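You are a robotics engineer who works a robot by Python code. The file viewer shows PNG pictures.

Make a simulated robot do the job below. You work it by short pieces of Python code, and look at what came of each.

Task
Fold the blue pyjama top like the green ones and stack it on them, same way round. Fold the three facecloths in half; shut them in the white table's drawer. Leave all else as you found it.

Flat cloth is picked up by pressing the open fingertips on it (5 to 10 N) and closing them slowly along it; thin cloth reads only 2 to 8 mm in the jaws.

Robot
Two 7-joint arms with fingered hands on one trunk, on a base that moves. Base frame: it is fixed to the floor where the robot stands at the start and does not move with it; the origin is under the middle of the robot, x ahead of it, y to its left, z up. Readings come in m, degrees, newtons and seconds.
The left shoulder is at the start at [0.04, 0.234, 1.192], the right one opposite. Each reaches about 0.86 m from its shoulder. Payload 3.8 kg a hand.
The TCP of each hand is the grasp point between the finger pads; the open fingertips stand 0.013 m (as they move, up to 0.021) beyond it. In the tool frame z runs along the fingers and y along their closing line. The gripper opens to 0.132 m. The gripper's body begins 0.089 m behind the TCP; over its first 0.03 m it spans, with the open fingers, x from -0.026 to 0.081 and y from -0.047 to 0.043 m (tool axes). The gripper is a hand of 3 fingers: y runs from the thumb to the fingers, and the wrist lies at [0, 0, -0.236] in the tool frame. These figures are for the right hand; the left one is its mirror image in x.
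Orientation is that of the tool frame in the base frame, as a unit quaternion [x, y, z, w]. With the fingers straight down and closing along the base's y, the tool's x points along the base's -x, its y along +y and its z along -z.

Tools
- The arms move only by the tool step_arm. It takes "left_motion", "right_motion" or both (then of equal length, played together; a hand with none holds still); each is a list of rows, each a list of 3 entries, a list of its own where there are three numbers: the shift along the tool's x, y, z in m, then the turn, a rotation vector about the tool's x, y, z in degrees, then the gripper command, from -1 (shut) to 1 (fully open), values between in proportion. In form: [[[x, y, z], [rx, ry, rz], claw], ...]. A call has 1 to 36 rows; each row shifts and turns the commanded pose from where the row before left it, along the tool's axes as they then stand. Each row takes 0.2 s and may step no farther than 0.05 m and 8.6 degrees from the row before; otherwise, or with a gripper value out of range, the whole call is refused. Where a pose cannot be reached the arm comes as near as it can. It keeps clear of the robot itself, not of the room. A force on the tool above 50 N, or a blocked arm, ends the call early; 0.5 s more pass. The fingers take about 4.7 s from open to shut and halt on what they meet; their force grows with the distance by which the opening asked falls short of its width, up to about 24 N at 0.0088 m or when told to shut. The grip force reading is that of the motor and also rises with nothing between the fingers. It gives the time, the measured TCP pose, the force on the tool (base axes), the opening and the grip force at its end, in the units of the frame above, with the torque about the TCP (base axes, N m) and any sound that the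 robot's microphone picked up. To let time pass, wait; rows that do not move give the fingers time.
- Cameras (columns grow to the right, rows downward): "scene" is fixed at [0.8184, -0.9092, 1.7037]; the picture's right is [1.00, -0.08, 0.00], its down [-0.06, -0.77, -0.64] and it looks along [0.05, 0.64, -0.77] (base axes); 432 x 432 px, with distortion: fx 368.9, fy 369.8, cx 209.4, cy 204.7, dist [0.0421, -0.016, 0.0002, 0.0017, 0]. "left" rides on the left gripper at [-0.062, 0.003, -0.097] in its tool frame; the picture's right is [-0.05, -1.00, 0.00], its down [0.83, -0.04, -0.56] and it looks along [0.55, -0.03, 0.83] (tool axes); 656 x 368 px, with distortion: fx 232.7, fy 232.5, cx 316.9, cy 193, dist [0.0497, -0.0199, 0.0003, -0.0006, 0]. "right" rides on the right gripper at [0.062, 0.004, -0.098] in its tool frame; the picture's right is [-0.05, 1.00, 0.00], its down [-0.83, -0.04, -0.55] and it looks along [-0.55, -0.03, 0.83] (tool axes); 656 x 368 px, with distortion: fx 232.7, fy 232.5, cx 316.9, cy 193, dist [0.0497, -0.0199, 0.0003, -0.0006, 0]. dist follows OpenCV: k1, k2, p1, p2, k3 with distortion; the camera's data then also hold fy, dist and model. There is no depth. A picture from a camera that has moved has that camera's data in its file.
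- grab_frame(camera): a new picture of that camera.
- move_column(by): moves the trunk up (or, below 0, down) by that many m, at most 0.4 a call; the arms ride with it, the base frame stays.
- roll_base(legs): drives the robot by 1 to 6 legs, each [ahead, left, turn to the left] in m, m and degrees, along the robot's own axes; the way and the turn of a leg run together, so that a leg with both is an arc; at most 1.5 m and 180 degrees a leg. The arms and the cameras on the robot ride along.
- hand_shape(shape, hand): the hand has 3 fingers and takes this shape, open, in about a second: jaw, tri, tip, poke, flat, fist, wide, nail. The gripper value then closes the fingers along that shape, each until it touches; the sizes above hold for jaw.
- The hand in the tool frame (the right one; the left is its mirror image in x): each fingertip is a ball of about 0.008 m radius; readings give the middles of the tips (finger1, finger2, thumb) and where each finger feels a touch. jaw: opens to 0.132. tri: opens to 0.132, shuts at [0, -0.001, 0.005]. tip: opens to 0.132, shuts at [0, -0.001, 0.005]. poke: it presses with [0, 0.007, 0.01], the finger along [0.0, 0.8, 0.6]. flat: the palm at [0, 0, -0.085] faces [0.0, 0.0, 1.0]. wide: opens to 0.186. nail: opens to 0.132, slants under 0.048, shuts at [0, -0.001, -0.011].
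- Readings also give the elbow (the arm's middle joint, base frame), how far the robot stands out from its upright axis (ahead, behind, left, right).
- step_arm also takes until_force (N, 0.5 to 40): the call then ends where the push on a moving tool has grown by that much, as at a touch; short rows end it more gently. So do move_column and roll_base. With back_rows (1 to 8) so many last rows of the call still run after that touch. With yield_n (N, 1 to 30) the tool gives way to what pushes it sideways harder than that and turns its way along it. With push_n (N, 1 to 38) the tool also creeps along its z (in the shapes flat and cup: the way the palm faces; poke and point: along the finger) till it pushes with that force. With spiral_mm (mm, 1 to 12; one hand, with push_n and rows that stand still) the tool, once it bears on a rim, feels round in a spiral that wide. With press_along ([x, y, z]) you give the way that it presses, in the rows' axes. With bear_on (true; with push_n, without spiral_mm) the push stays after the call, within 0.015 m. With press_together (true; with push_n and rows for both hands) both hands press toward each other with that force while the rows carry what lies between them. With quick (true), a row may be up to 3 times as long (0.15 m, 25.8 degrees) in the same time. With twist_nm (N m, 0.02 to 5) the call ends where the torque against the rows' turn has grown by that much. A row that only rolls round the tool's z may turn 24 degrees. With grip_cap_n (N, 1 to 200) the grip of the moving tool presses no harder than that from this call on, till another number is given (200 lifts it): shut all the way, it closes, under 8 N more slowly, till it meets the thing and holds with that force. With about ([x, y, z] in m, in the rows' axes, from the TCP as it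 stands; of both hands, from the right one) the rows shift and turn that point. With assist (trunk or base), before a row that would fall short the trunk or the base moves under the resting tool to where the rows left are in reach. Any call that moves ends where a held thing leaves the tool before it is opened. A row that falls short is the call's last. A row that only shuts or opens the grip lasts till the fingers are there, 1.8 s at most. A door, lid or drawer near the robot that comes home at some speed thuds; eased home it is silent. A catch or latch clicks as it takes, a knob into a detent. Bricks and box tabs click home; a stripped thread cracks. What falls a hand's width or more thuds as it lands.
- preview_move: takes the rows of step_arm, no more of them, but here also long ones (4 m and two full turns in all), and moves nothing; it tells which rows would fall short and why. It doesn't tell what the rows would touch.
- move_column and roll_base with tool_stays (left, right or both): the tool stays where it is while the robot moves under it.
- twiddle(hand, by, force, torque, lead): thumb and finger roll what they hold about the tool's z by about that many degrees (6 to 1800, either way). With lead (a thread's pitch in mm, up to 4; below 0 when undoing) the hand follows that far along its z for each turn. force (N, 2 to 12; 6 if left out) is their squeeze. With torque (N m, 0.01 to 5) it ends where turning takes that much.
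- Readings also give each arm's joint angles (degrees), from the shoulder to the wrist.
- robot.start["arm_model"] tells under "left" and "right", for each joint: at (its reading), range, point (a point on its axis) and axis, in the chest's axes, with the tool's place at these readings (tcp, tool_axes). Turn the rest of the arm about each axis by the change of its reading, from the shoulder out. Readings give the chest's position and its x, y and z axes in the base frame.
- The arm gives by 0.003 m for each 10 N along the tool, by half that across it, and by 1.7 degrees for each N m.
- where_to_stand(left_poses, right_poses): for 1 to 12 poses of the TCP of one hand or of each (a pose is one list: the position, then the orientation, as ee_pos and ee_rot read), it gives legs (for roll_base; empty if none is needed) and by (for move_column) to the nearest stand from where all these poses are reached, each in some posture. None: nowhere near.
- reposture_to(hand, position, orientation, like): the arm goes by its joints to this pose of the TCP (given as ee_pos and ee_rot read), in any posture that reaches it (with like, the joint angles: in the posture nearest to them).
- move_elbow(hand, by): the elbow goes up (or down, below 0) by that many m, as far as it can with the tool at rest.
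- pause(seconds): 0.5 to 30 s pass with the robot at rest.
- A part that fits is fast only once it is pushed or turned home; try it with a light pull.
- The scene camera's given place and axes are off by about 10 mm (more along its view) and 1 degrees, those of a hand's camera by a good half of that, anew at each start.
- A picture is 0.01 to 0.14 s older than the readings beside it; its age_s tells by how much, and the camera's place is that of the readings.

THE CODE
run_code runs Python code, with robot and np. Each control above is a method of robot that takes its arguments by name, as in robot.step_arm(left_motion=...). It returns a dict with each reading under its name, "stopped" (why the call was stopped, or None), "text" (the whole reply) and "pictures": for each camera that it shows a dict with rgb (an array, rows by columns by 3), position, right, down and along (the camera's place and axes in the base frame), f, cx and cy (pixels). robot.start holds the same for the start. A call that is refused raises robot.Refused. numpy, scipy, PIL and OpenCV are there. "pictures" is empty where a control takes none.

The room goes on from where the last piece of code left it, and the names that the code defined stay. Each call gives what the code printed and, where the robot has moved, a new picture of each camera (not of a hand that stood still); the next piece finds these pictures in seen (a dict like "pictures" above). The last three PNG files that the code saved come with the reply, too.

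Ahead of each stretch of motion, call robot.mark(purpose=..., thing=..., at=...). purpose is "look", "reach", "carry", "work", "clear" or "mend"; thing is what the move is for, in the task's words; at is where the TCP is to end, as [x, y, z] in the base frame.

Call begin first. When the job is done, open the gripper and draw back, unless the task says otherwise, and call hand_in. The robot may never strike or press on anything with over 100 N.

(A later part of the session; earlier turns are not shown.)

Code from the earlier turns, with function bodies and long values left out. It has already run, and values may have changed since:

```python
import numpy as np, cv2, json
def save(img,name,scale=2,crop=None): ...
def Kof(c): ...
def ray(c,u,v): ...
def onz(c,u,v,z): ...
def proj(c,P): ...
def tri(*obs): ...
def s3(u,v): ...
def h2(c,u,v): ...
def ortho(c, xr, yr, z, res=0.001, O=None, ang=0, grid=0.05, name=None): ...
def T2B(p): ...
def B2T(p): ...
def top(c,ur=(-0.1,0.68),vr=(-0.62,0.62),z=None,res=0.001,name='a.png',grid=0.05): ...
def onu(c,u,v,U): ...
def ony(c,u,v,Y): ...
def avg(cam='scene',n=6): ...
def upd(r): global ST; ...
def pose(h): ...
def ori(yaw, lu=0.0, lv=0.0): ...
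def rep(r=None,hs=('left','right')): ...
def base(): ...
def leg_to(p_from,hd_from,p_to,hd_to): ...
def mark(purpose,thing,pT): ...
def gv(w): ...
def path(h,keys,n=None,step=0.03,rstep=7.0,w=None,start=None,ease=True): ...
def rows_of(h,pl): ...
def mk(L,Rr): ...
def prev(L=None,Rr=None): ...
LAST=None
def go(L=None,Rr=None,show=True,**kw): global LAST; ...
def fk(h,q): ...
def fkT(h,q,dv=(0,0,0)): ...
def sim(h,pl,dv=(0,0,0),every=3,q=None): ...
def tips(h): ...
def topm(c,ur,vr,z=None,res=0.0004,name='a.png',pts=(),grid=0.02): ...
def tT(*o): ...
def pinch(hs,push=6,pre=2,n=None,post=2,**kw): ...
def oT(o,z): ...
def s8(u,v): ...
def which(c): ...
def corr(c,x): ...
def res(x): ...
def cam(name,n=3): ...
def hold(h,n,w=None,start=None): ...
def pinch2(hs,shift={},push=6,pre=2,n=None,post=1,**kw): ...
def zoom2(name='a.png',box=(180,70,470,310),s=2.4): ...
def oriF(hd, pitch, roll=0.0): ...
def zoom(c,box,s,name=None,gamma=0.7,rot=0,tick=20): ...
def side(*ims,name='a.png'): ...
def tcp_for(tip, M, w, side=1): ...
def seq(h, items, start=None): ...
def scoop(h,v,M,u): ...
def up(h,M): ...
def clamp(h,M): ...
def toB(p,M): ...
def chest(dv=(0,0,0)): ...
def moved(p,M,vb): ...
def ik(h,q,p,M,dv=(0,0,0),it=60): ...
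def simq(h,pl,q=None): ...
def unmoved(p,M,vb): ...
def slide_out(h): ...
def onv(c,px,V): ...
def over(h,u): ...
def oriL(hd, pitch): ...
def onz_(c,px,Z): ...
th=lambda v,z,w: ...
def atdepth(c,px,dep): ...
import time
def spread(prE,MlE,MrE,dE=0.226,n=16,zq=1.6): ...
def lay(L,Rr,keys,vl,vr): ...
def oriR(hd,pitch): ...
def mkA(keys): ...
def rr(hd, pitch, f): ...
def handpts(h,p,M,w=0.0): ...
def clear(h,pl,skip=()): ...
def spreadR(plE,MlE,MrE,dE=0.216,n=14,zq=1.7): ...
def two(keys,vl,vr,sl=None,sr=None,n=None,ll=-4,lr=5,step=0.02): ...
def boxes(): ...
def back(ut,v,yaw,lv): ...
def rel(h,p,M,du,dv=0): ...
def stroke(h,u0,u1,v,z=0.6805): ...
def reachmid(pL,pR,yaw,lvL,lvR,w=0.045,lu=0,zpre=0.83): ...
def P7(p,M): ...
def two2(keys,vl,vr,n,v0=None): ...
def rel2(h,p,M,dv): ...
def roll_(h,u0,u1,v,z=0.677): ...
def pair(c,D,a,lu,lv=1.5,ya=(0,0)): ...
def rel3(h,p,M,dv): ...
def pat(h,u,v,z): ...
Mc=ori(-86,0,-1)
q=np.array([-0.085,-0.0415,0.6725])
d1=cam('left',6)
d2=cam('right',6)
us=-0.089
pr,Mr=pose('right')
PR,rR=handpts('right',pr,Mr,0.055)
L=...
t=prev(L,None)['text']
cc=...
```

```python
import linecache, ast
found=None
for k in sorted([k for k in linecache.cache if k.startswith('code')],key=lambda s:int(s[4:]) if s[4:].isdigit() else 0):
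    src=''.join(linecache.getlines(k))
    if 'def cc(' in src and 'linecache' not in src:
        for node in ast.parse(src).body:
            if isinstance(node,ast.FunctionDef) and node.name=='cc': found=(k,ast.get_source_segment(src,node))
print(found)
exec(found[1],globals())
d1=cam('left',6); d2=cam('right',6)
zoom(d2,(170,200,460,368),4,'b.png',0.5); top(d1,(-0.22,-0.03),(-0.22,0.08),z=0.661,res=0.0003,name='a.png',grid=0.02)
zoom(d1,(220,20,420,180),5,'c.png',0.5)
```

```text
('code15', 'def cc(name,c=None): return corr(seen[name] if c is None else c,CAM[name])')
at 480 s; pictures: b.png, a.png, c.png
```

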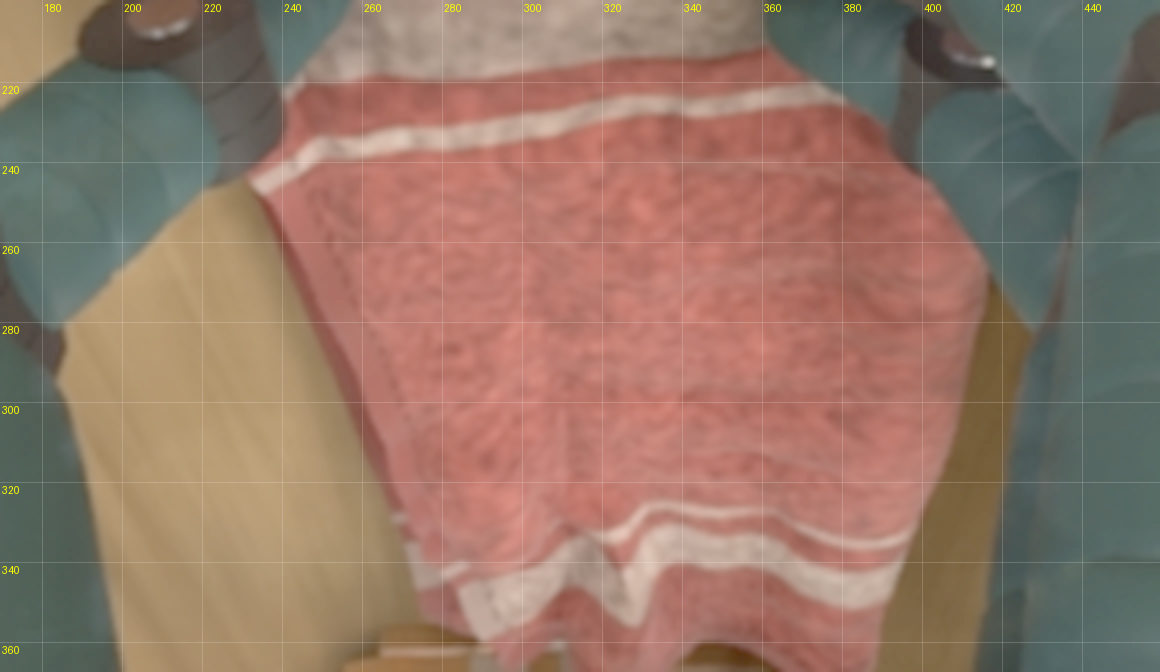

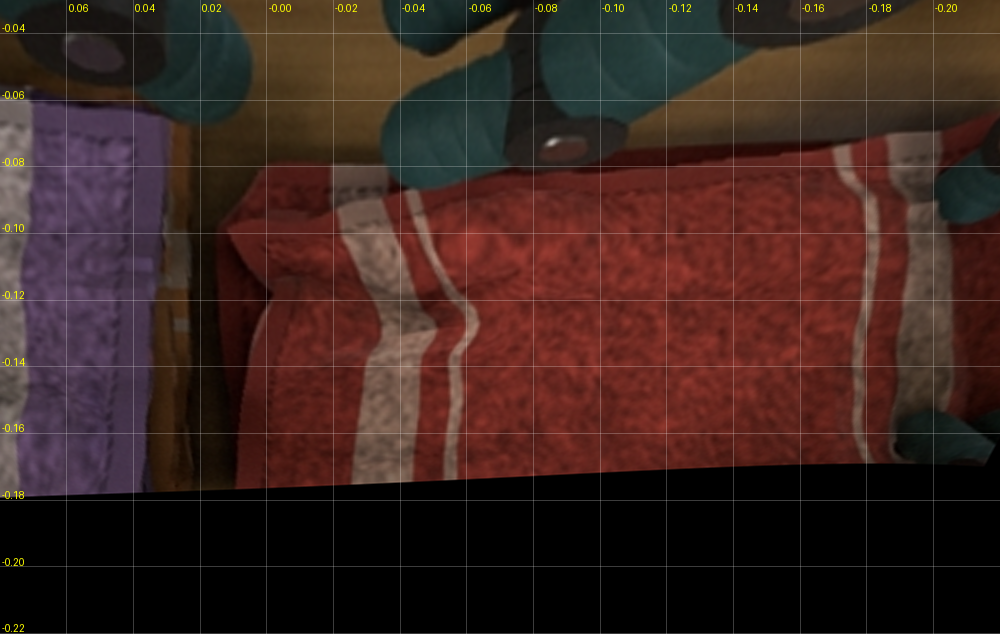

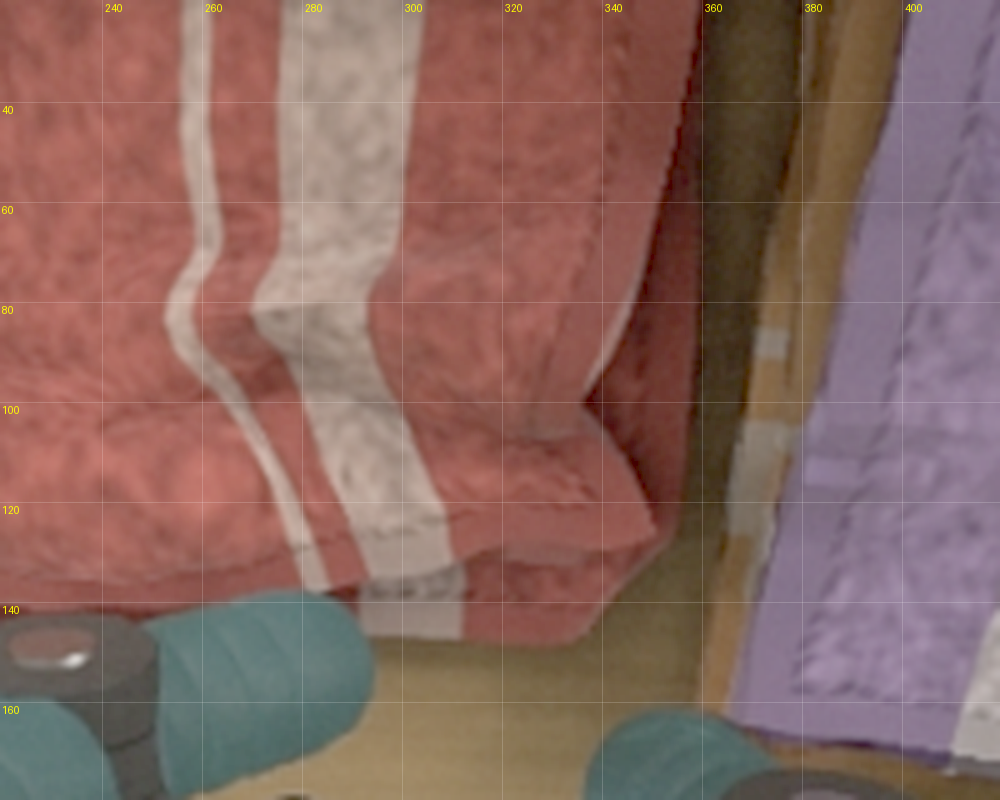

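```python
Mc=ori(-90,0,0)
L=seq('left',[((-0.135,-0.02,0.715),Mc,0.024,3),((-0.15,-0.021,0.682),Mc,0.026,3),((-0.146,-0.021,0.6745),Mc,None,2),((-0.09,-0.021,0.6745),ori(-90,5,0),None,7),((-0.088,-0.02,0.70),None,None,2),((-0.095,-0.01,0.75),ori(-100,5,0),None,2),((-0.10,0.015,0.805),ori(-125,5,0),None,4)])
pr,Mr=pose('right')
Rr=hold('right',15)+seq('right',[(pr+[0,0,0.025],Mr,None,2),(pr+[0,0.002,0.075],Mr,0.045,2),((-0.125,-0.205,0.805),ori(180,5,0),0.03,4)])
t=prev(L,Rr)['text']; print(t[:100],len(L),len(Rr)); print(clear('left',L))
if 'every row' in t:
    mark('mend','red facecloth',(-0.09,-0.021,0.6745))
    r=go(L,Rr)
    time.sleep(0.4)
    d1=cam('left',8); d2=cam('right',8)
    side(top(d1,(-0.26,0.0),(-0.29,0.31),z=0.663,res=0.0007),top(d2,(-0.26,0.0),(-0.29,0.31),z=0.663,res=0.0007),name='b.png')
    zoom(d1,(200,40,420,200),5,'a.png',0.5)
```

```text
preview: every row is in reach
left fingertips at the last pose, as now bent (base frame): [[0.488, -0.251, 0.798], [0.511, -0.256, 0.799], [0.509, -0.218, 0.8]]
right fingertips at the last pose, as now bent (base frame): [[0.529, -0.474, 0.795], [0.521, -0.452, 0.796], [0.592, -0.437, 0.803]]
every row is in reach
left fingertips at the last pose, as now bent (base frame): [[0.488, -0.251, 0 23 23
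{'front': (0.041, 7, 12), 'top': (0.041, 14, 9), 'lside': (0.265, 15, 8), 'rside': (0.19, 14, 7), 'floor': (0.008, 14, 1)}
stopped: None t 484.7 
left p [-0.0994  0.0154  0.8047] z [ 0.09 -0.   -1.  ] yawY -125 w 0.0244 gf 0.1 F [ 0.4  0.2 -0.2] elb [-0.098  0.313  1.007] q [86.5, 16.0, -68.5, 101.8, 62.6, -99.1, -26.5]
right p [-0.1253 -0.2052  0.8039] z [ 0.08 -0.   -1.  ] yawY -180 w 0.029 gf 0.1 F [-0.6 -0.2  0.5] elb [-0.283 -0.431  1.177] q [82.2, 95.6, -86.9, 137.9, -108.9, 62.2, 66.8]
["left joints allow a turn about the tool's z of: [150.0, -210.0]", "right joints allow a turn about the tool's z of: [100.0, -240.0]"]
at 485 s; pictures: scene, right, left, b.png, a.png
```

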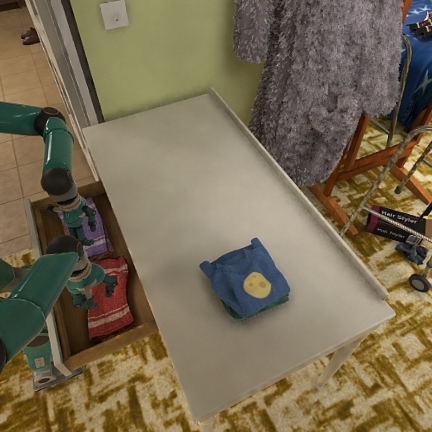

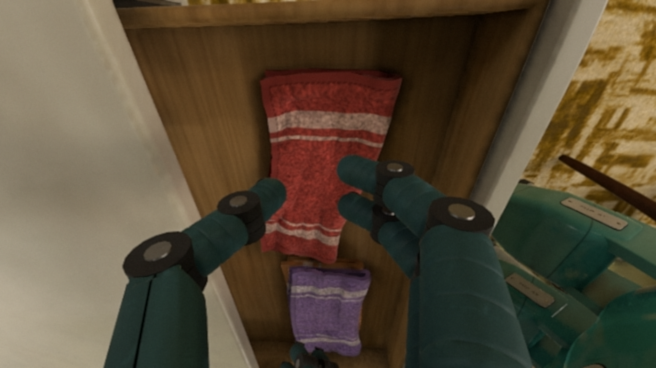

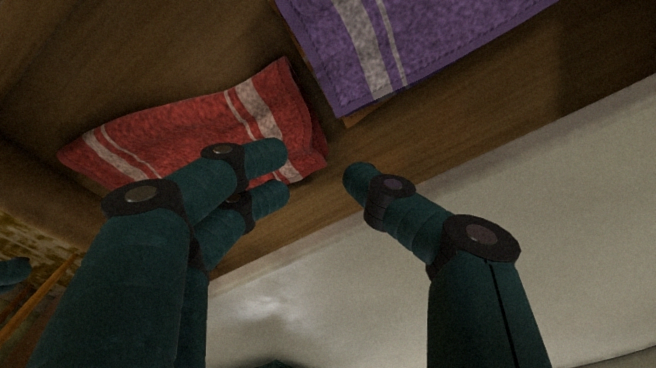

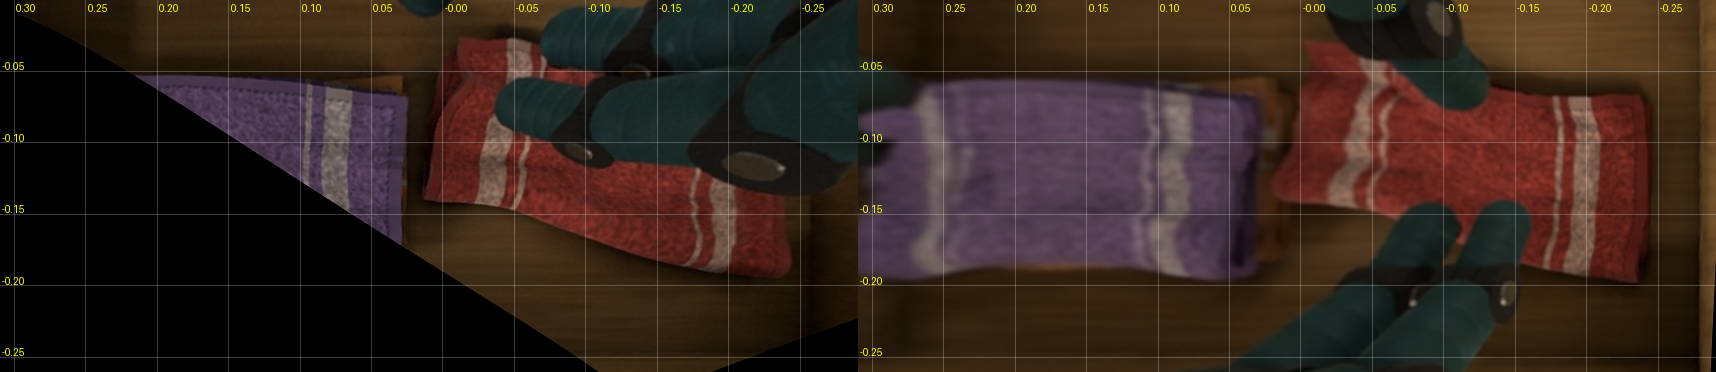

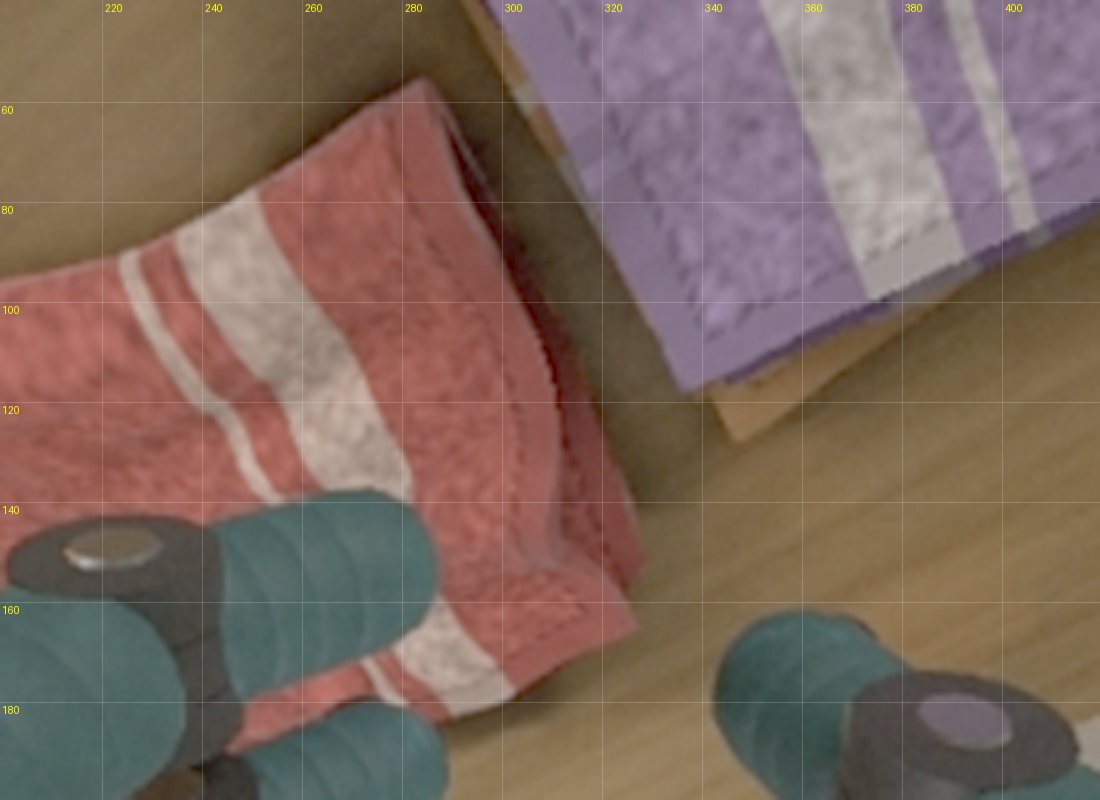

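```python
L=path('left',[((-0.095,-0.015,0.755),ori(195,2,0)),((-0.092,-0.029,0.70),ori(168,0,0))],w=0.044,n=12)
L+=seq('left',[((-0.092,-0.029,0.675),None,None,3)],start=L[-1])
Rr=path('right',[((-0.131,-0.211,0.70),ori(178,0,0))],w=0.052,n=12)
Rr+=seq('right',[((-0.131,-0.211,0.675),None,None,3)],start=Rr[-1])
t=prev(L,Rr)['text']; print(t[:100]); print(clear('left',L))
if 'every row' in t:
    mark('mend','red facecloth',(-0.127,-0.12,0.673))
    r=go(L,Rr)
    pl,Ml=pose('left'); pr,Mr=pose('right')
    L=hold('left',3)+seq('left',[((-0.128,-0.022,pl[2]),ori(180,0,0),None,8)])
    Rr=hold('right',3)+seq('right',[((-0.128,-0.218,pr[2]),ori(180,0,0),None,8)])
    r=go(L,Rr,push_n=3)
    d1=cam('left',5); d2=cam('right',5)
    side(zoom(d1,(140,80,500,368),2.4,None,0.5),zoom(d2,(140,80,500,368),2.4,None,0.5))
```

```text
preview: every row is in reach
left fingertips at the last pose, as now bent (base frame): [[0.503, -0.266, 0.669], [0.507, -0.29, 0.669], [0.548, -0.272, 0.67]]
right fingertips at the last pose, as now bent (base frame): [[0.538, -0.476, 0.67], [0.529, -0.453, 0.67], [0.576, -0.45, 0.671]]
every row is in reach
left fingertips at the last pose, as now bent (base frame): [[0.503, -0.266, 0
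{'front': (0.091, 14, 6), 'top': (0.009, 10, 8), 'lside': (0.261, 14, 12), 'rside': (0.209, 14, 9), 'floor': (0.01, 14, 0)}
stopped: None t 488.0 
left p [-0.0921 -0.0292  0.6751] z [ 0.  0. -1.] yawY 168 w 0.0423 gf 0.0 F [ 0.4 -0.   0.4] elb [-0.121  0.259  0.984] q [85.5, 5.6, -83.2, 74.6, 65.0, -78.2, -102.2]
right p [-0.1296 -0.2105  0.6752] z [ 0.01 -0.   -1.  ] yawY 178 w 0.0516 gf 0.0 F [-0.4 -0.2  0.9] elb [-0.239 -0.412  1.103] q [72.3, 80.9, -95.2, 121.9, -120.3, 52.8, 70.9]
["left joints allow a turn about the tool's z of: [70.0, -300.0]", "right joints allow a turn about the tool's z of: [110.0, -270.0]"]
stopped: None t 490.7 
left p [-0.1278 -0.0228  0.672 ] z [-0.   -0.01 -1.  ] yawY 180 w 0.0438 gf 0.0 F [ 1.6 -1.   2.5] elb [-0.126  0.271  0.97 ] q [82.4, 6.8, -83.4, 82.3, 61.1, -80.6, -84.9]
right p [-0.1282 -0.2176  0.6728] z [-0.  0. -1.] yawY 180 w 0.0528 gf 0.1 F [-0.3  1.2  1.7] elb [-0.24  -0.414  1.105] q [72.2, 81.3, -95.5, 120.4, -118.5, 51.6, 66.9]
["left joints allow a turn about the tool's z of: [90.0, -250.0]", "right joints allow a turn about the tool's z of: [110.0, -260.0]"]
at 491 s; pictures: scene, right, left, a.png
```

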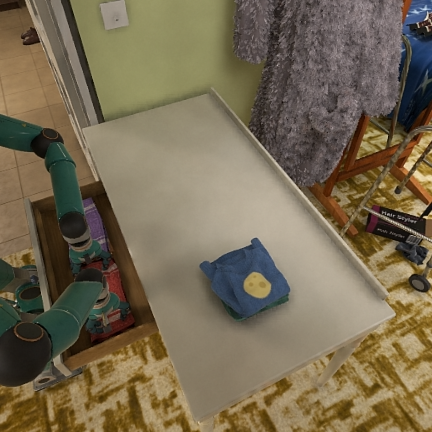

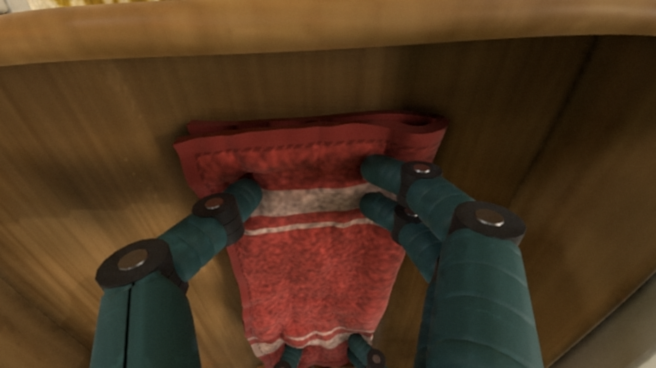

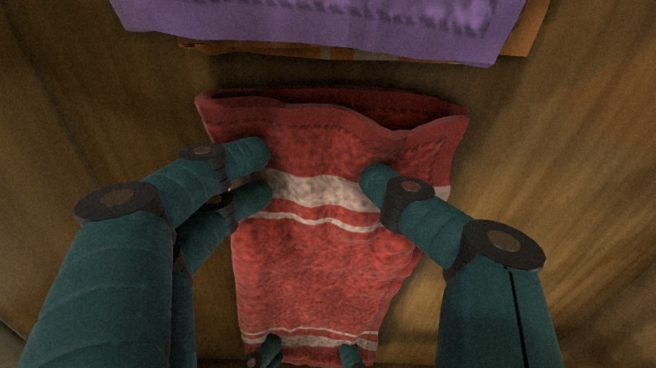

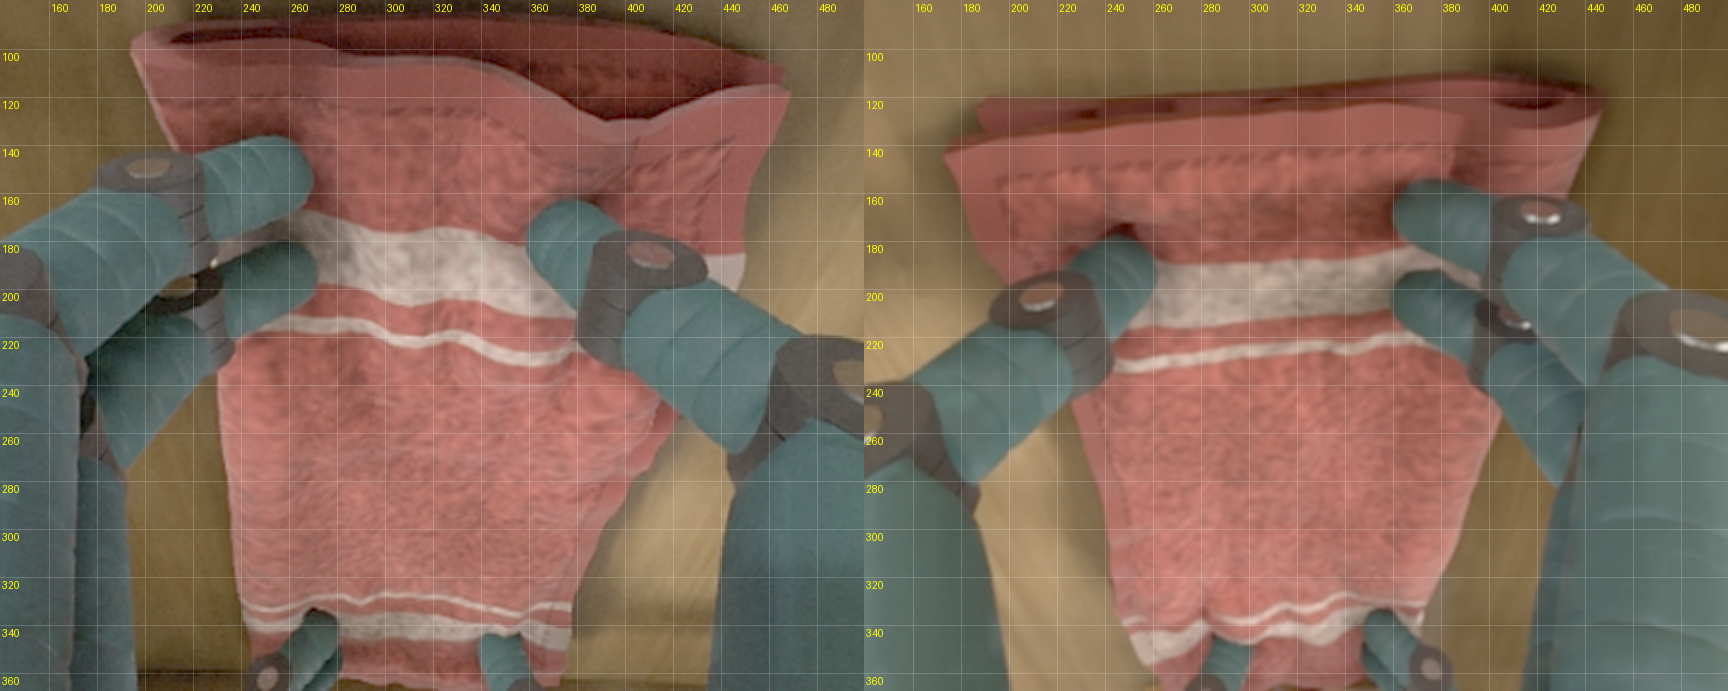

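```python
pl,Ml=pose('left'); pr,Mr=pose('right')
mark('clear','red facecloth',(-0.12,-0.10,0.82))
L=seq('left',[(pl+[0,0,0.012],Ml,None,2),(pl+[0,0.002,0.06],Ml,0.035,2)]); L+=path('left',[((-0.115,0.03,0.82),ori(180,5,0))],start=L[-1],n=5,w=0.02)
Rr=seq('right',[(pr+[0,0,0.012],Mr,None,2),(pr+[0,0,0.06],Mr,0.04,2)]); Rr+=path('right',[((-0.115,-0.20,0.815),ori(180,5,0))],start=Rr[-1],n=5,w=0.02)
t=prev(L,Rr)['text']; print(t[:100])
r=go(L,Rr)
time.sleep(0.5)
d1=cam('left',8); d2=cam('right',8); cs=cam('scene',8)
side(top(d1,(-0.26,0.0),(-0.29,0.15),z=0.663,res=0.0006),top(d2,(-0.26,0.0),(-0.29,0.31),z=0.663,res=0.0006),name='b.png')
zoom(d1,(190,70,380,170),6,'a.png',0.45)
zoom(cs,(170,215,320,345),7,'c.png',0.8)
```

```text
preview: every row is in reach
left fingertips at the last pose, as now bent (base frame): [[0.451, -0.227, 0.812], [0.46, -0.249, 0.812], [0.511, -0.217, 0.818]]
right fingertips at the last pose, as now bent (base frame): [[0.538, -0.466, 0.808], [0.53, -0.443, 0.807], [0.598, -0.43, 0.814]]
every row is in reach
left fingertips at the last pose, as now bent (base frame): [[0.451, -0.227, 0
stopped: None t 493.0 
left p [-0.1152  0.0305  0.8201] z [ 0.08  0.01 -1.  ] yawY -180 w 0.0209 gf 0.1 F [ 0.3 -0.1  0.3] elb [-0.085  0.324  1.042] q [92.2, 20.0, -73.1, 107.5, 69.1, -95.8, -75.0]
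right p [-0.1148 -0.2009  0.8144] z [ 0.08  0.   -1.  ] yawY -180 w 0.0203 gf 0.1 F [-0.6  0.   0.3] elb [-0.279 -0.429  1.178] q [83.4, 95.0, -85.2, 136.8, -106.0, 63.4, 65.8]
["left joints allow a turn about the tool's z of: [100.0, -250.0]", "right joints allow a turn about the tool's z of: [100.0, -240.0]"]
at 493 s; pictures: scene, right, left, b.png, a.png, c.png
```

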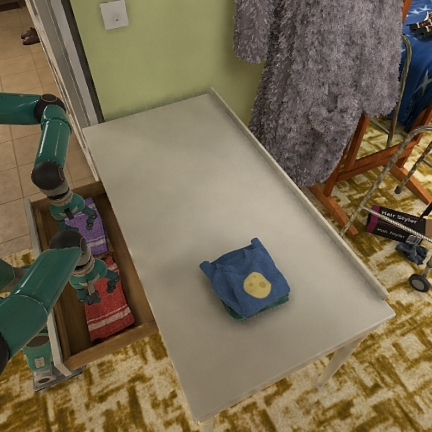

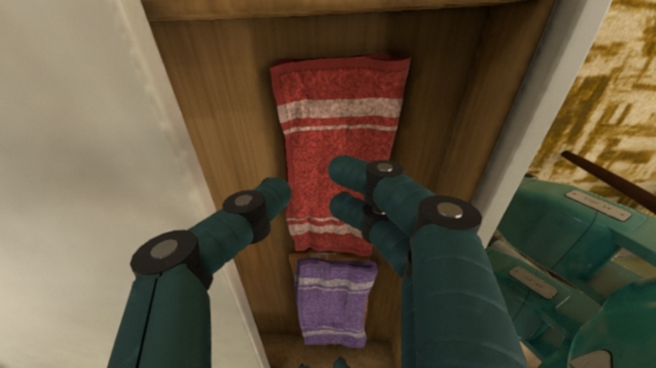

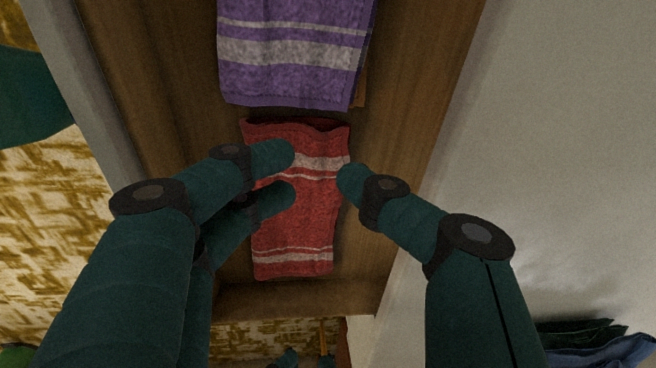

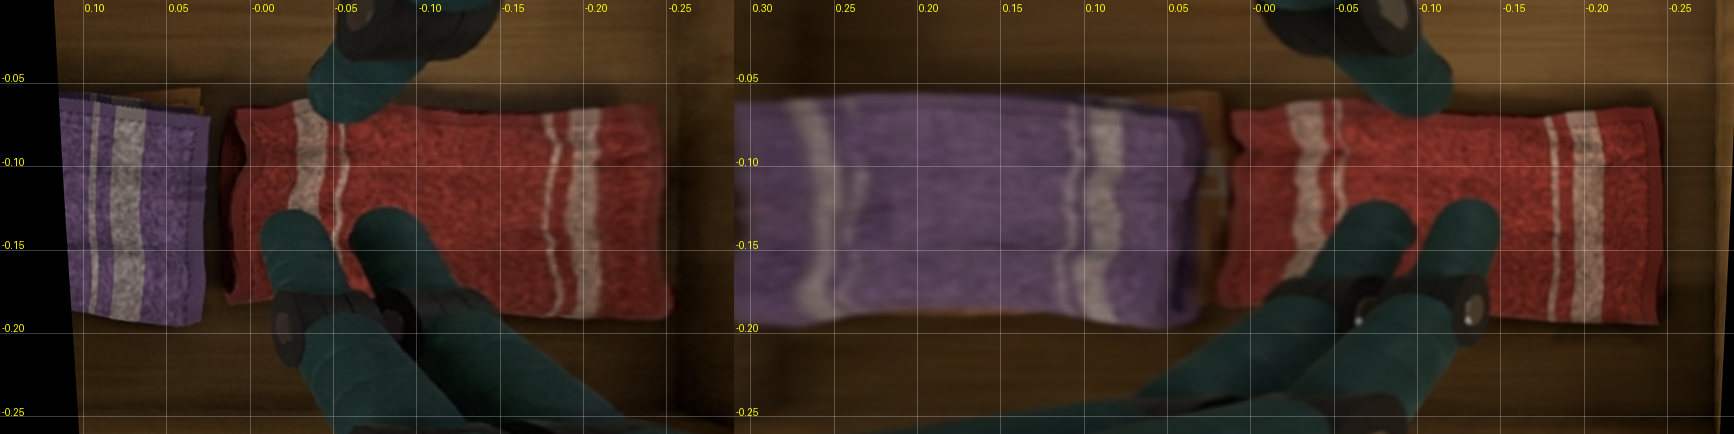

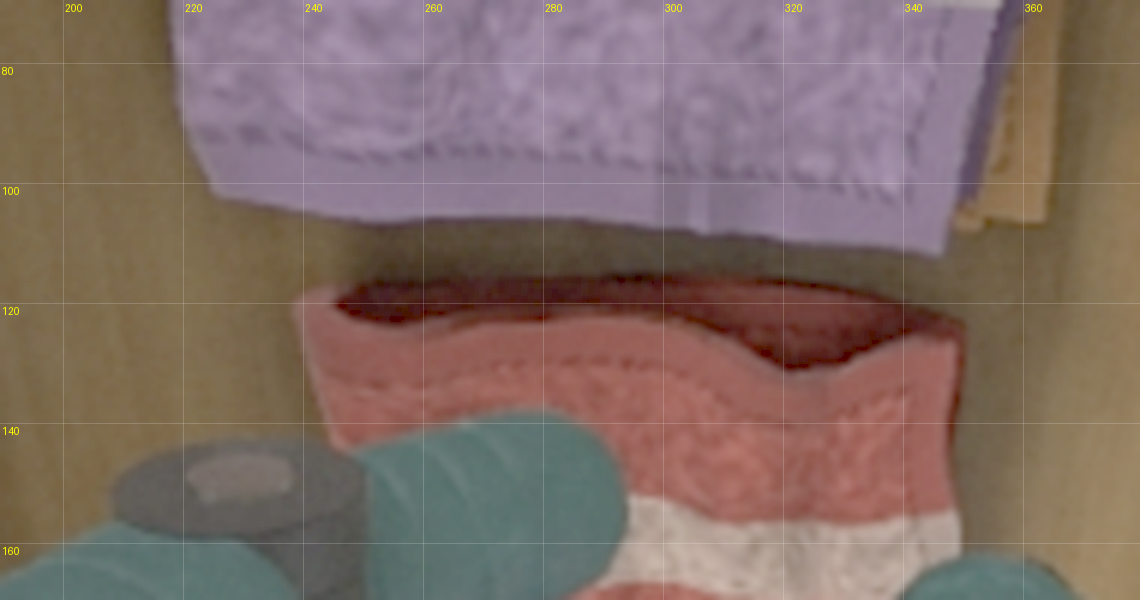

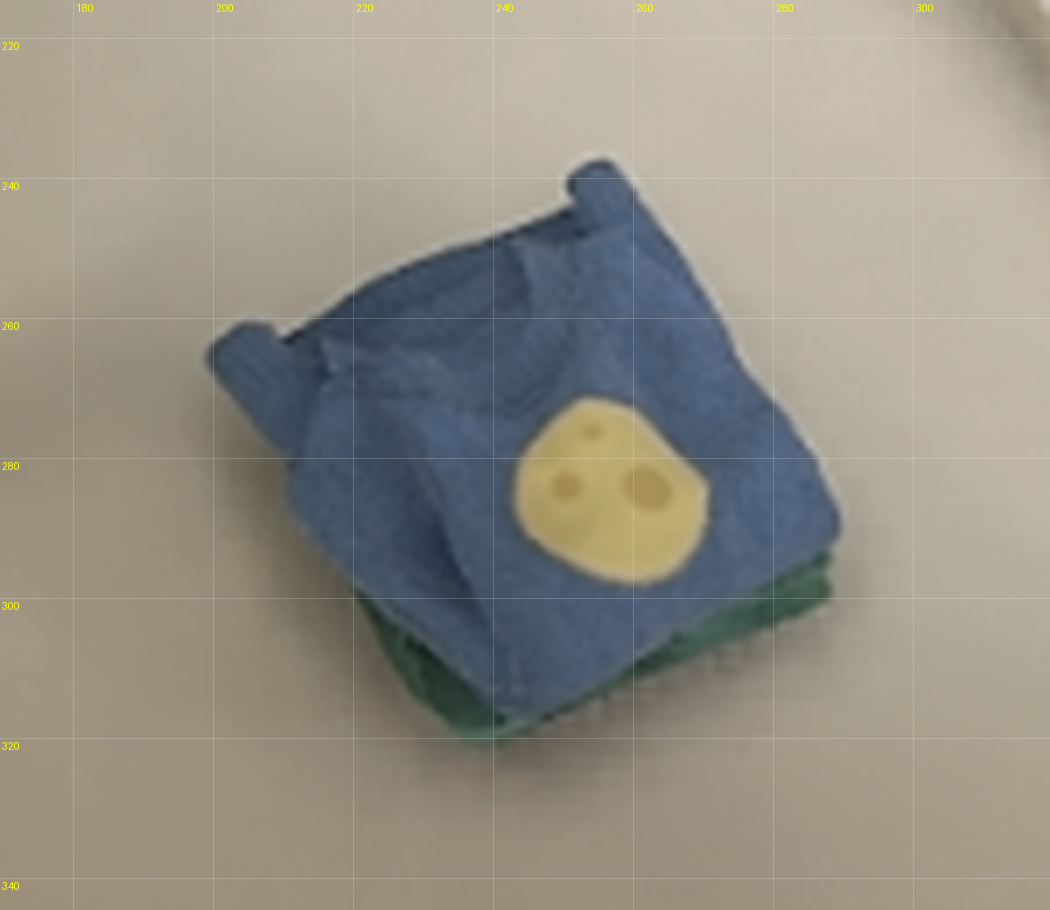

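```python
Mp=oriF(42,12); vp=-0.065
def mkP(keys): return path('right',keys,w=0.0,step=0.028,rstep=7.5)
opts=[[((-0.19,-0.19,0.825),rr(70,45,0.68)),((-0.29,-0.15,0.80),rr(68,20,0.35)),((-0.335,-0.11,0.755),rr(55,12,0.1)),((-0.322,vp-0.01,0.685),Mp)],
      [((-0.17,-0.21,0.82),rr(80,45,0.8)),((-0.28,-0.18,0.80),rr(72,18,0.4)),((-0.335,-0.12,0.755),rr(55,12,0.1)),((-0.322,vp-0.01,0.685),Mp)]]
for keys in opts:
    A=mkP(keys)
    B=seq('right',[((-0.305,vp,0.68),Mp,None,2),((-0.015,vp,0.68),Mp,None,8)],start=A[-1])
    print(len(A),prev(None,A+B)['text'].split('\n')[0][:300]); print(clear('right',A)); sim('right',A+B,every=4)
```

```text
preview: every row is in reach
right fingertips at the last pose, as now bent (base frame): [[0.623, -0.285, 0.663], [0.602, -0.274, 0.661], [0.615, -0.273, 0.698]]
19 every row is in reach
{'front': (0.018, 18, 0), 'top': (0.099, 0, 5), 'lside': (0.366, 18, 1), 'rside': (0.063, 12, 12), 'floor': (0.026, 18, 0)}
0 [-0.12 -0.2   0.82] err 0.000 elb [-0.29 -0.43  1.18] wr [-0.14 -0.21  1.05] [  82.   98.  -85.  138. -105.   59.   63.]
4 [-0.16 -0.2   0.82] err 0.000 elb [-0.39 -0.44  1.23] wr [-0.21 -0.31  1.02] [ 74. 116. -96. 138. -72.  21.  10.]
8 [-0.23 -0.18  0.82] err 0.000 elb [-0.42 -0.44  1.22] wr [-0.31 -0.36  0.95] [  96.  120. -144.  132.   10.   27. -108.]
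12 [-0.31 -0.14  0.79] err 0.000 elb [-0.43 -0.46  1.14] wr [-0.41 -0.34  0.86] [ -14.   96.  -52.  127.   35.   45. -169.]
16 [-0.33 -0.09  0.72] err 0.000 elb [-0.62 -0.37  1.01] wr [-0.49 -0.26  0.77] [ -36.   51.  -27.  114.   -1.   37. -169.]
20 [-0.3  -0.06  0.68] err 0.000 elb [-0.64 -0.32  0.96] wr [-0.48 -0.22  0.73] [ -32.   39.  -26.  108.   -9.   34. -168.]
24 [-0.16 -0.06  0.68] err 0.000 elb [-0.54 -0.34  0.9 ] wr [-0.33 -0.22  0.73] [ -11.   42.  -27.  107.   -5.   20. -158.]
28 [-0.02 -0.06  0.68] err 0.000 elb [-0.41 -0.35  0.88] wr [-0.19 -0.22  0.73] [  12.   44.  -33.   95.   -2.   15. -148.]
preview: every row is in reach
right fingertips at the last pose, as now bent (base frame): [[0.622, -0.284, 0.662], [0.601, -0.273, 0.661], [0.615, -0.273, 0.698]]
21 every row is in reach
{'front': (0.018, 20, 0), 'top': (0.097, 0, 5), 'lside': (0.366, 20, 1), 'rside': (0.054, 14, 12), 'floor': (0.026, 20, 0)}
0 [-0.12 -0.2   0.82] err 0.000 elb [-0.29 -0.43  1.18] wr [-0.14 -0.21  1.05] [  83.   98.  -85.  137. -104.   59.   62.]
4 [-0.15 -0.21  0.82] err 0.000 elb [-0.37 -0.44  1.22] wr [-0.18 -0.33  1.02] [ 75. 113. -93. 131. -61.  30.   3.]
8 [-0.2  -0.21  0.82] err 0.000 elb [-0.39 -0.44  1.22] wr [-0.25 -0.39  0.96] [  75.  115. -115.  125.    2.   35.  -85.]
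12 [-0.28 -0.18  0.8 ] err 0.000 elb [-0.35 -0.45  1.17] wr [-0.35 -0.39  0.87] [  64.  102. -131.  119.   31.   57. -152.]
16 [-0.33 -0.12  0.76] err 0.000 elb [-0.56 -0.42  1.06] wr [-0.47 -0.31  0.8 ] [ -35.   69.  -29.  118.   10.   43. -169.]
20 [-0.32 -0.08  0.68] err 0.000 elb [-0.65 -0.32  0.97] wr [-0.49 -0.23  0.73] [ -34.   40.  -25.  108.   -8.   37. -169.]
24 [-0.23 -0.06  0.68] err 0.000 elb [-0.59 -0.33  0.93] wr [-0.4  -0.22  0.73] [ -22.   41.  -26.  109.   -7.   26. -163.]
28 [-0.09 -0.06  0.68] err 0.000 elb [-0.48 -0.35  0.89] wr [-0.26 -0.22  0.73] [   0.   44.  -29.  103.   -3.   17. -153.]
30 [-0.02 -0.06  0.68] err 0.000 elb [-0.41 -0.35  0.88] wr [-0.19 -0.22  0.73] [  12.   44.  -33.   95.   -2.   15. -148.]
at 493 s; pictures: scene
```

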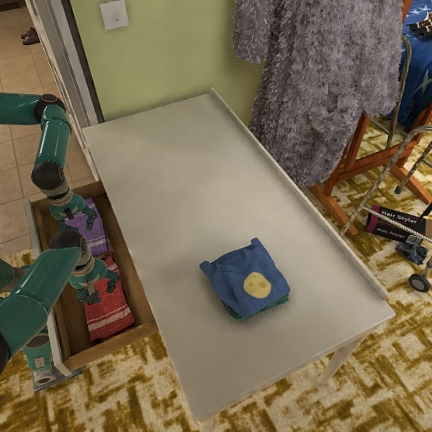

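```python
A=mkP(opts[0])
L=path('left',[((-0.115,0.25,0.87),ori(180,12,-4))],n=len(A),w=0.07)
t=prev(L,A)['text']; print(t[:200])
if 'every row' in t:
    mark('reach','drawer',(-0.305,vp,0.68))
    r=go(L,A)
    time.sleep(0.3)
    cs=cam('scene',6); d1=cam('left',4)
    zoom(cs,(10,170,180,380),5,'a.png',0.65)
```

```text
preview: every row is in reach
left fingertips at the last pose, as now bent (base frame): [[0.386, -0.017, 0.859], [0.394, -0.04, 0.861], [0.423, -0.015, 0.869]]
right fingertips at the last pose, as now bent (base frame): [[0.339, -0.403, 0.667], [0.317, -0.392, 0.666], [0.331, -0.391, 0.702]]
every row is in reach
left fingertips at the last pose, as now bent (base frame): [[0.386, -0.017, 0.859], [0.394, -0.04, 0.861], [0.423, -0.015, 0.869]]
right fingertips at the last pose, as now bent
stopped: None t 499.0 
left p [-0.1158  0.2505  0.869 ] z [ 0.2  -0.07 -0.98] yawY -179 w 0.069 gf 0.0 F [0.4 0.6 0.3] elb [-0.182  0.55   1.002] q [62.5, 55.0, -41.1, 143.8, 65.8, -106.1, -91.4]
right p [-0.3218 -0.0748  0.6846] z [ 0.73  0.65 -0.21] yawY -136 w 0.0 gf 2.6 F [-2.8  0.6 -0.5] elb [-0.687 -0.118  0.933] q [-39.3, -1.2, 10.4, 107.7, -68.8, 66.4, -125.1]
["left joints allow a turn about the tool's z of: [80.0, -260.0]", "right joints allow a turn about the tool's z of: [360.0, -40.0]"]
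at 499 s; pictures: scene, right, left, a.png
```

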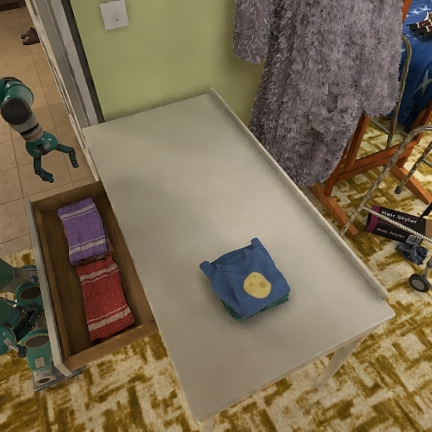

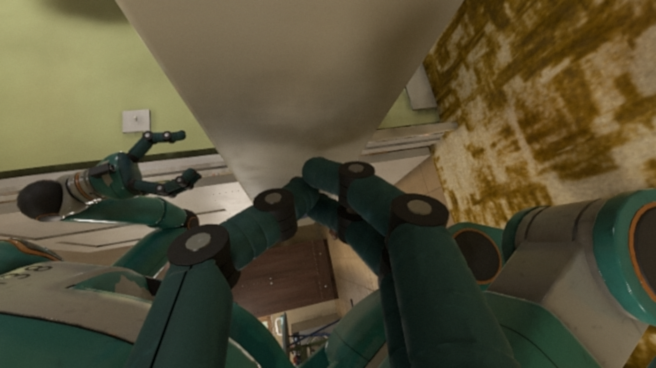

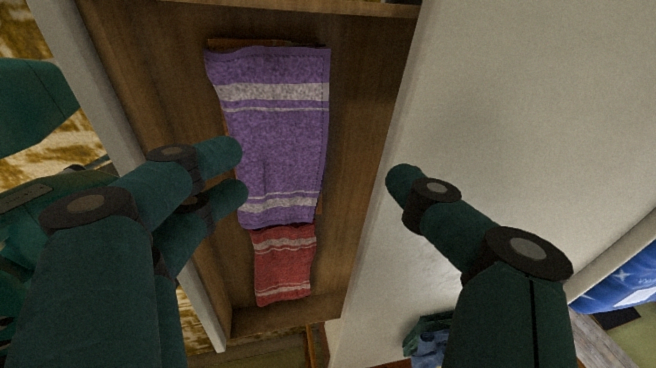

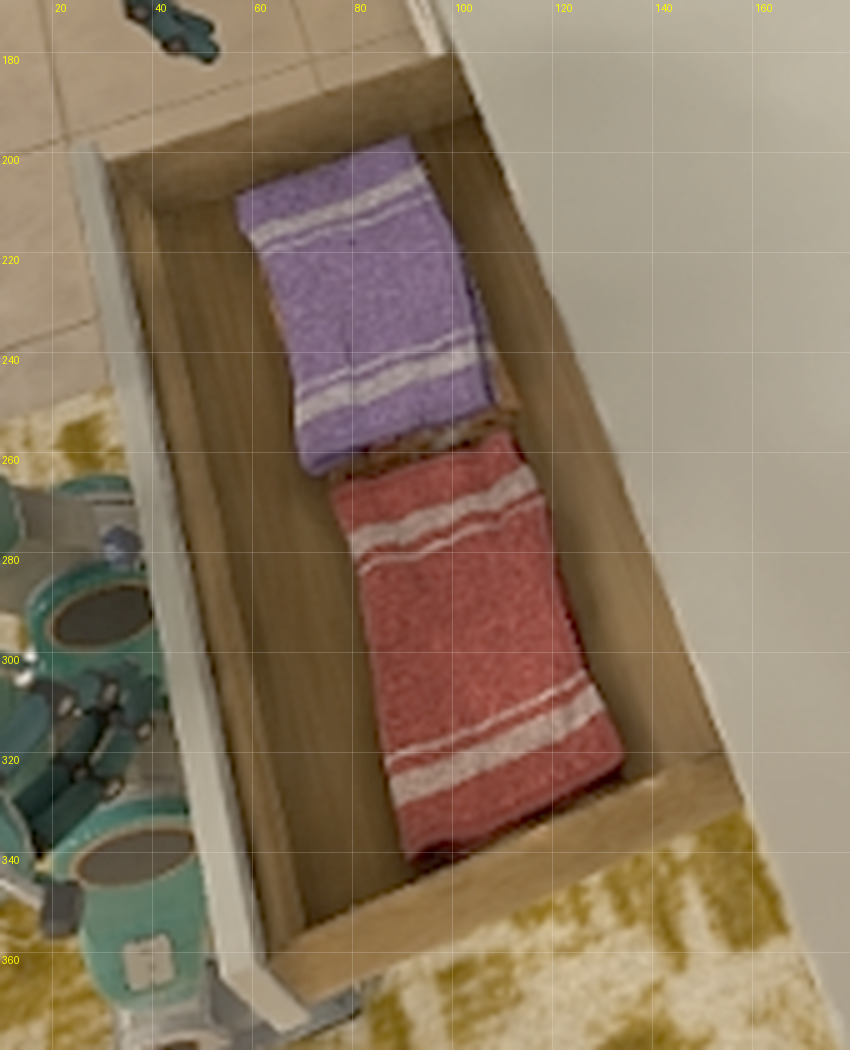

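```python
A=seq('right',[((-0.308,vp-0.004,0.681),Mp,None,2),((-0.298,vp,0.68),Mp,None,2),((-0.28,vp,0.68),Mp,None,2),((-0.075,vp,0.68),Mp,None,14),((-0.048,vp,0.68),Mp,None,3)])
t=prev(None,A)['text']; print(t[:100])
if 'every row' in t:
    mark('work','drawer',(-0.018,vp,0.68))
    r=go(None,A)
    print(LAST['stopped'])
    if LAST['stopped'] is None:
        r=go(None,seq('right',[((-0.008,vp,0.68),Mp,None,10)]),until_force=12)
    print(tips('right'))
    d2=cam('right',4); cs=cam('scene',5)
```

```text
preview: every row is in reach
right fingertips at the last pose, as now bent (base frame): [[0.592, -0.296, 0.675], [0.571, -0.284, 0.675], [0.582, -0.29, 0.684]]
every row is in reach
right fingertips at the last pose, as now bent (base frame): [[0.592, -0.296, 
stopped: None t 504.1 
right p [-0.0526 -0.0664  0.6791] z [ 0.73  0.65 -0.21] yawY -140 w 0.0 gf 2.8 F [-12.6  -1.7  -1.2] elb [-0.508 -0.18   0.814] q [-1.0, 7.1, 7.7, 98.7, -87.0, 47.9, -93.3]
["right joints allow a turn about the tool's z of: [360.0, -70.0]"]
None
stopped: stopped in row 10 (right hand): the force on the tool changed by as much as was asked; the commanded pose now lies on the row's line, as far along as the tool got t 506.6 
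right p [-0.0204 -0.0665  0.6775] z [ 0.72  0.66 -0.22] yawY -139 w 0.0 gf 3.4 F [-7.9 -0.6 -0.6] elb [-0.476 -0.19   0.809] q [4.2, 9.0, 7.2, 94.7, -87.8, 47.0, -91.3]
["right joints allow a turn about the tool's z of: [360.0, -80.0]", 'heard: thud', "stopped in row 10 (right hand): the force on the tool changed by as much as was asked; the commanded pose now lies on the row's line, as far along as the tool got"]
[[-0.0092 -0.0723  0.6739]
 [-0.0257 -0.0553  0.6718]
 [-0.0177 -0.0633  0.6822]]
at 507 s; pictures: scene, right
```

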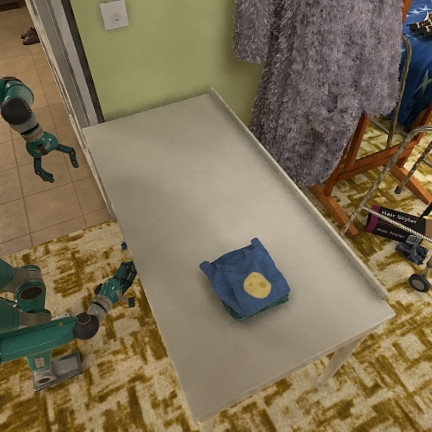

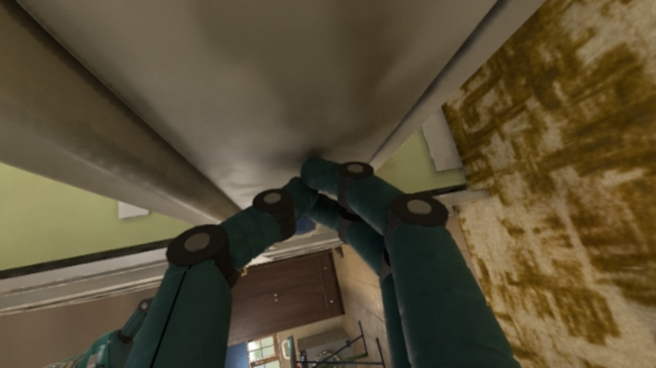

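```python
p,M=pose('right')
A=path('right',[(p+[-0.04,-0.012,0.004],M),((-0.15,-0.15,0.72),oriF(42,20))],n=9,w=0.06)
t=prev(None,A)['text']; print(t[:100])
mark('clear','drawer',(-0.15,-0.15,0.72))
r=go(None,A)
time.sleep(1.0)
cs=cam('scene',8); d2=cam('right',6); d1=cam('left',6)
s0=robot.start['pictures']['scene']
side(zoom({'rgb':s0['rgb']},(0,0,432,432),2,None,0.8,tick=1000),zoom(cs,(0,0,432,432),2,None,0.8,tick=1000),name='a.png')
zoom(cs,(100,230,140,270),14,'b.png',0.7,tick=5)
zoom(d2,(150,0,500,260),3,'c.png',0.6,tick=1000)
```

```text
preview: every row is in reach
right fingertips at the last pose, as now bent (base frame): [[0.527, -0.41, 0.716], [0.506, -0.399, 0.714], [0.518, -0.403, 0.724]]
every row is in reach
right fingertips at the last pose, as now bent (base frame): [[0.527, -0.41, 0
stopped: None t 508.8 
right p [-0.1485 -0.1486  0.7201] z [ 0.7   0.63 -0.34] yawY -138 w 0.06 gf 0.1 F [-2.4  0.7 -0.8] elb [-0.597 -0.23   0.867] q [-17.9, 16.0, 14.7, 115.6, -84.7, 52.7, -84.8]
["right joints allow a turn about the tool's z of: [360.0, -80.0]"]
at 509 s; pictures: scene, right, a.png, b.png, c.png
```

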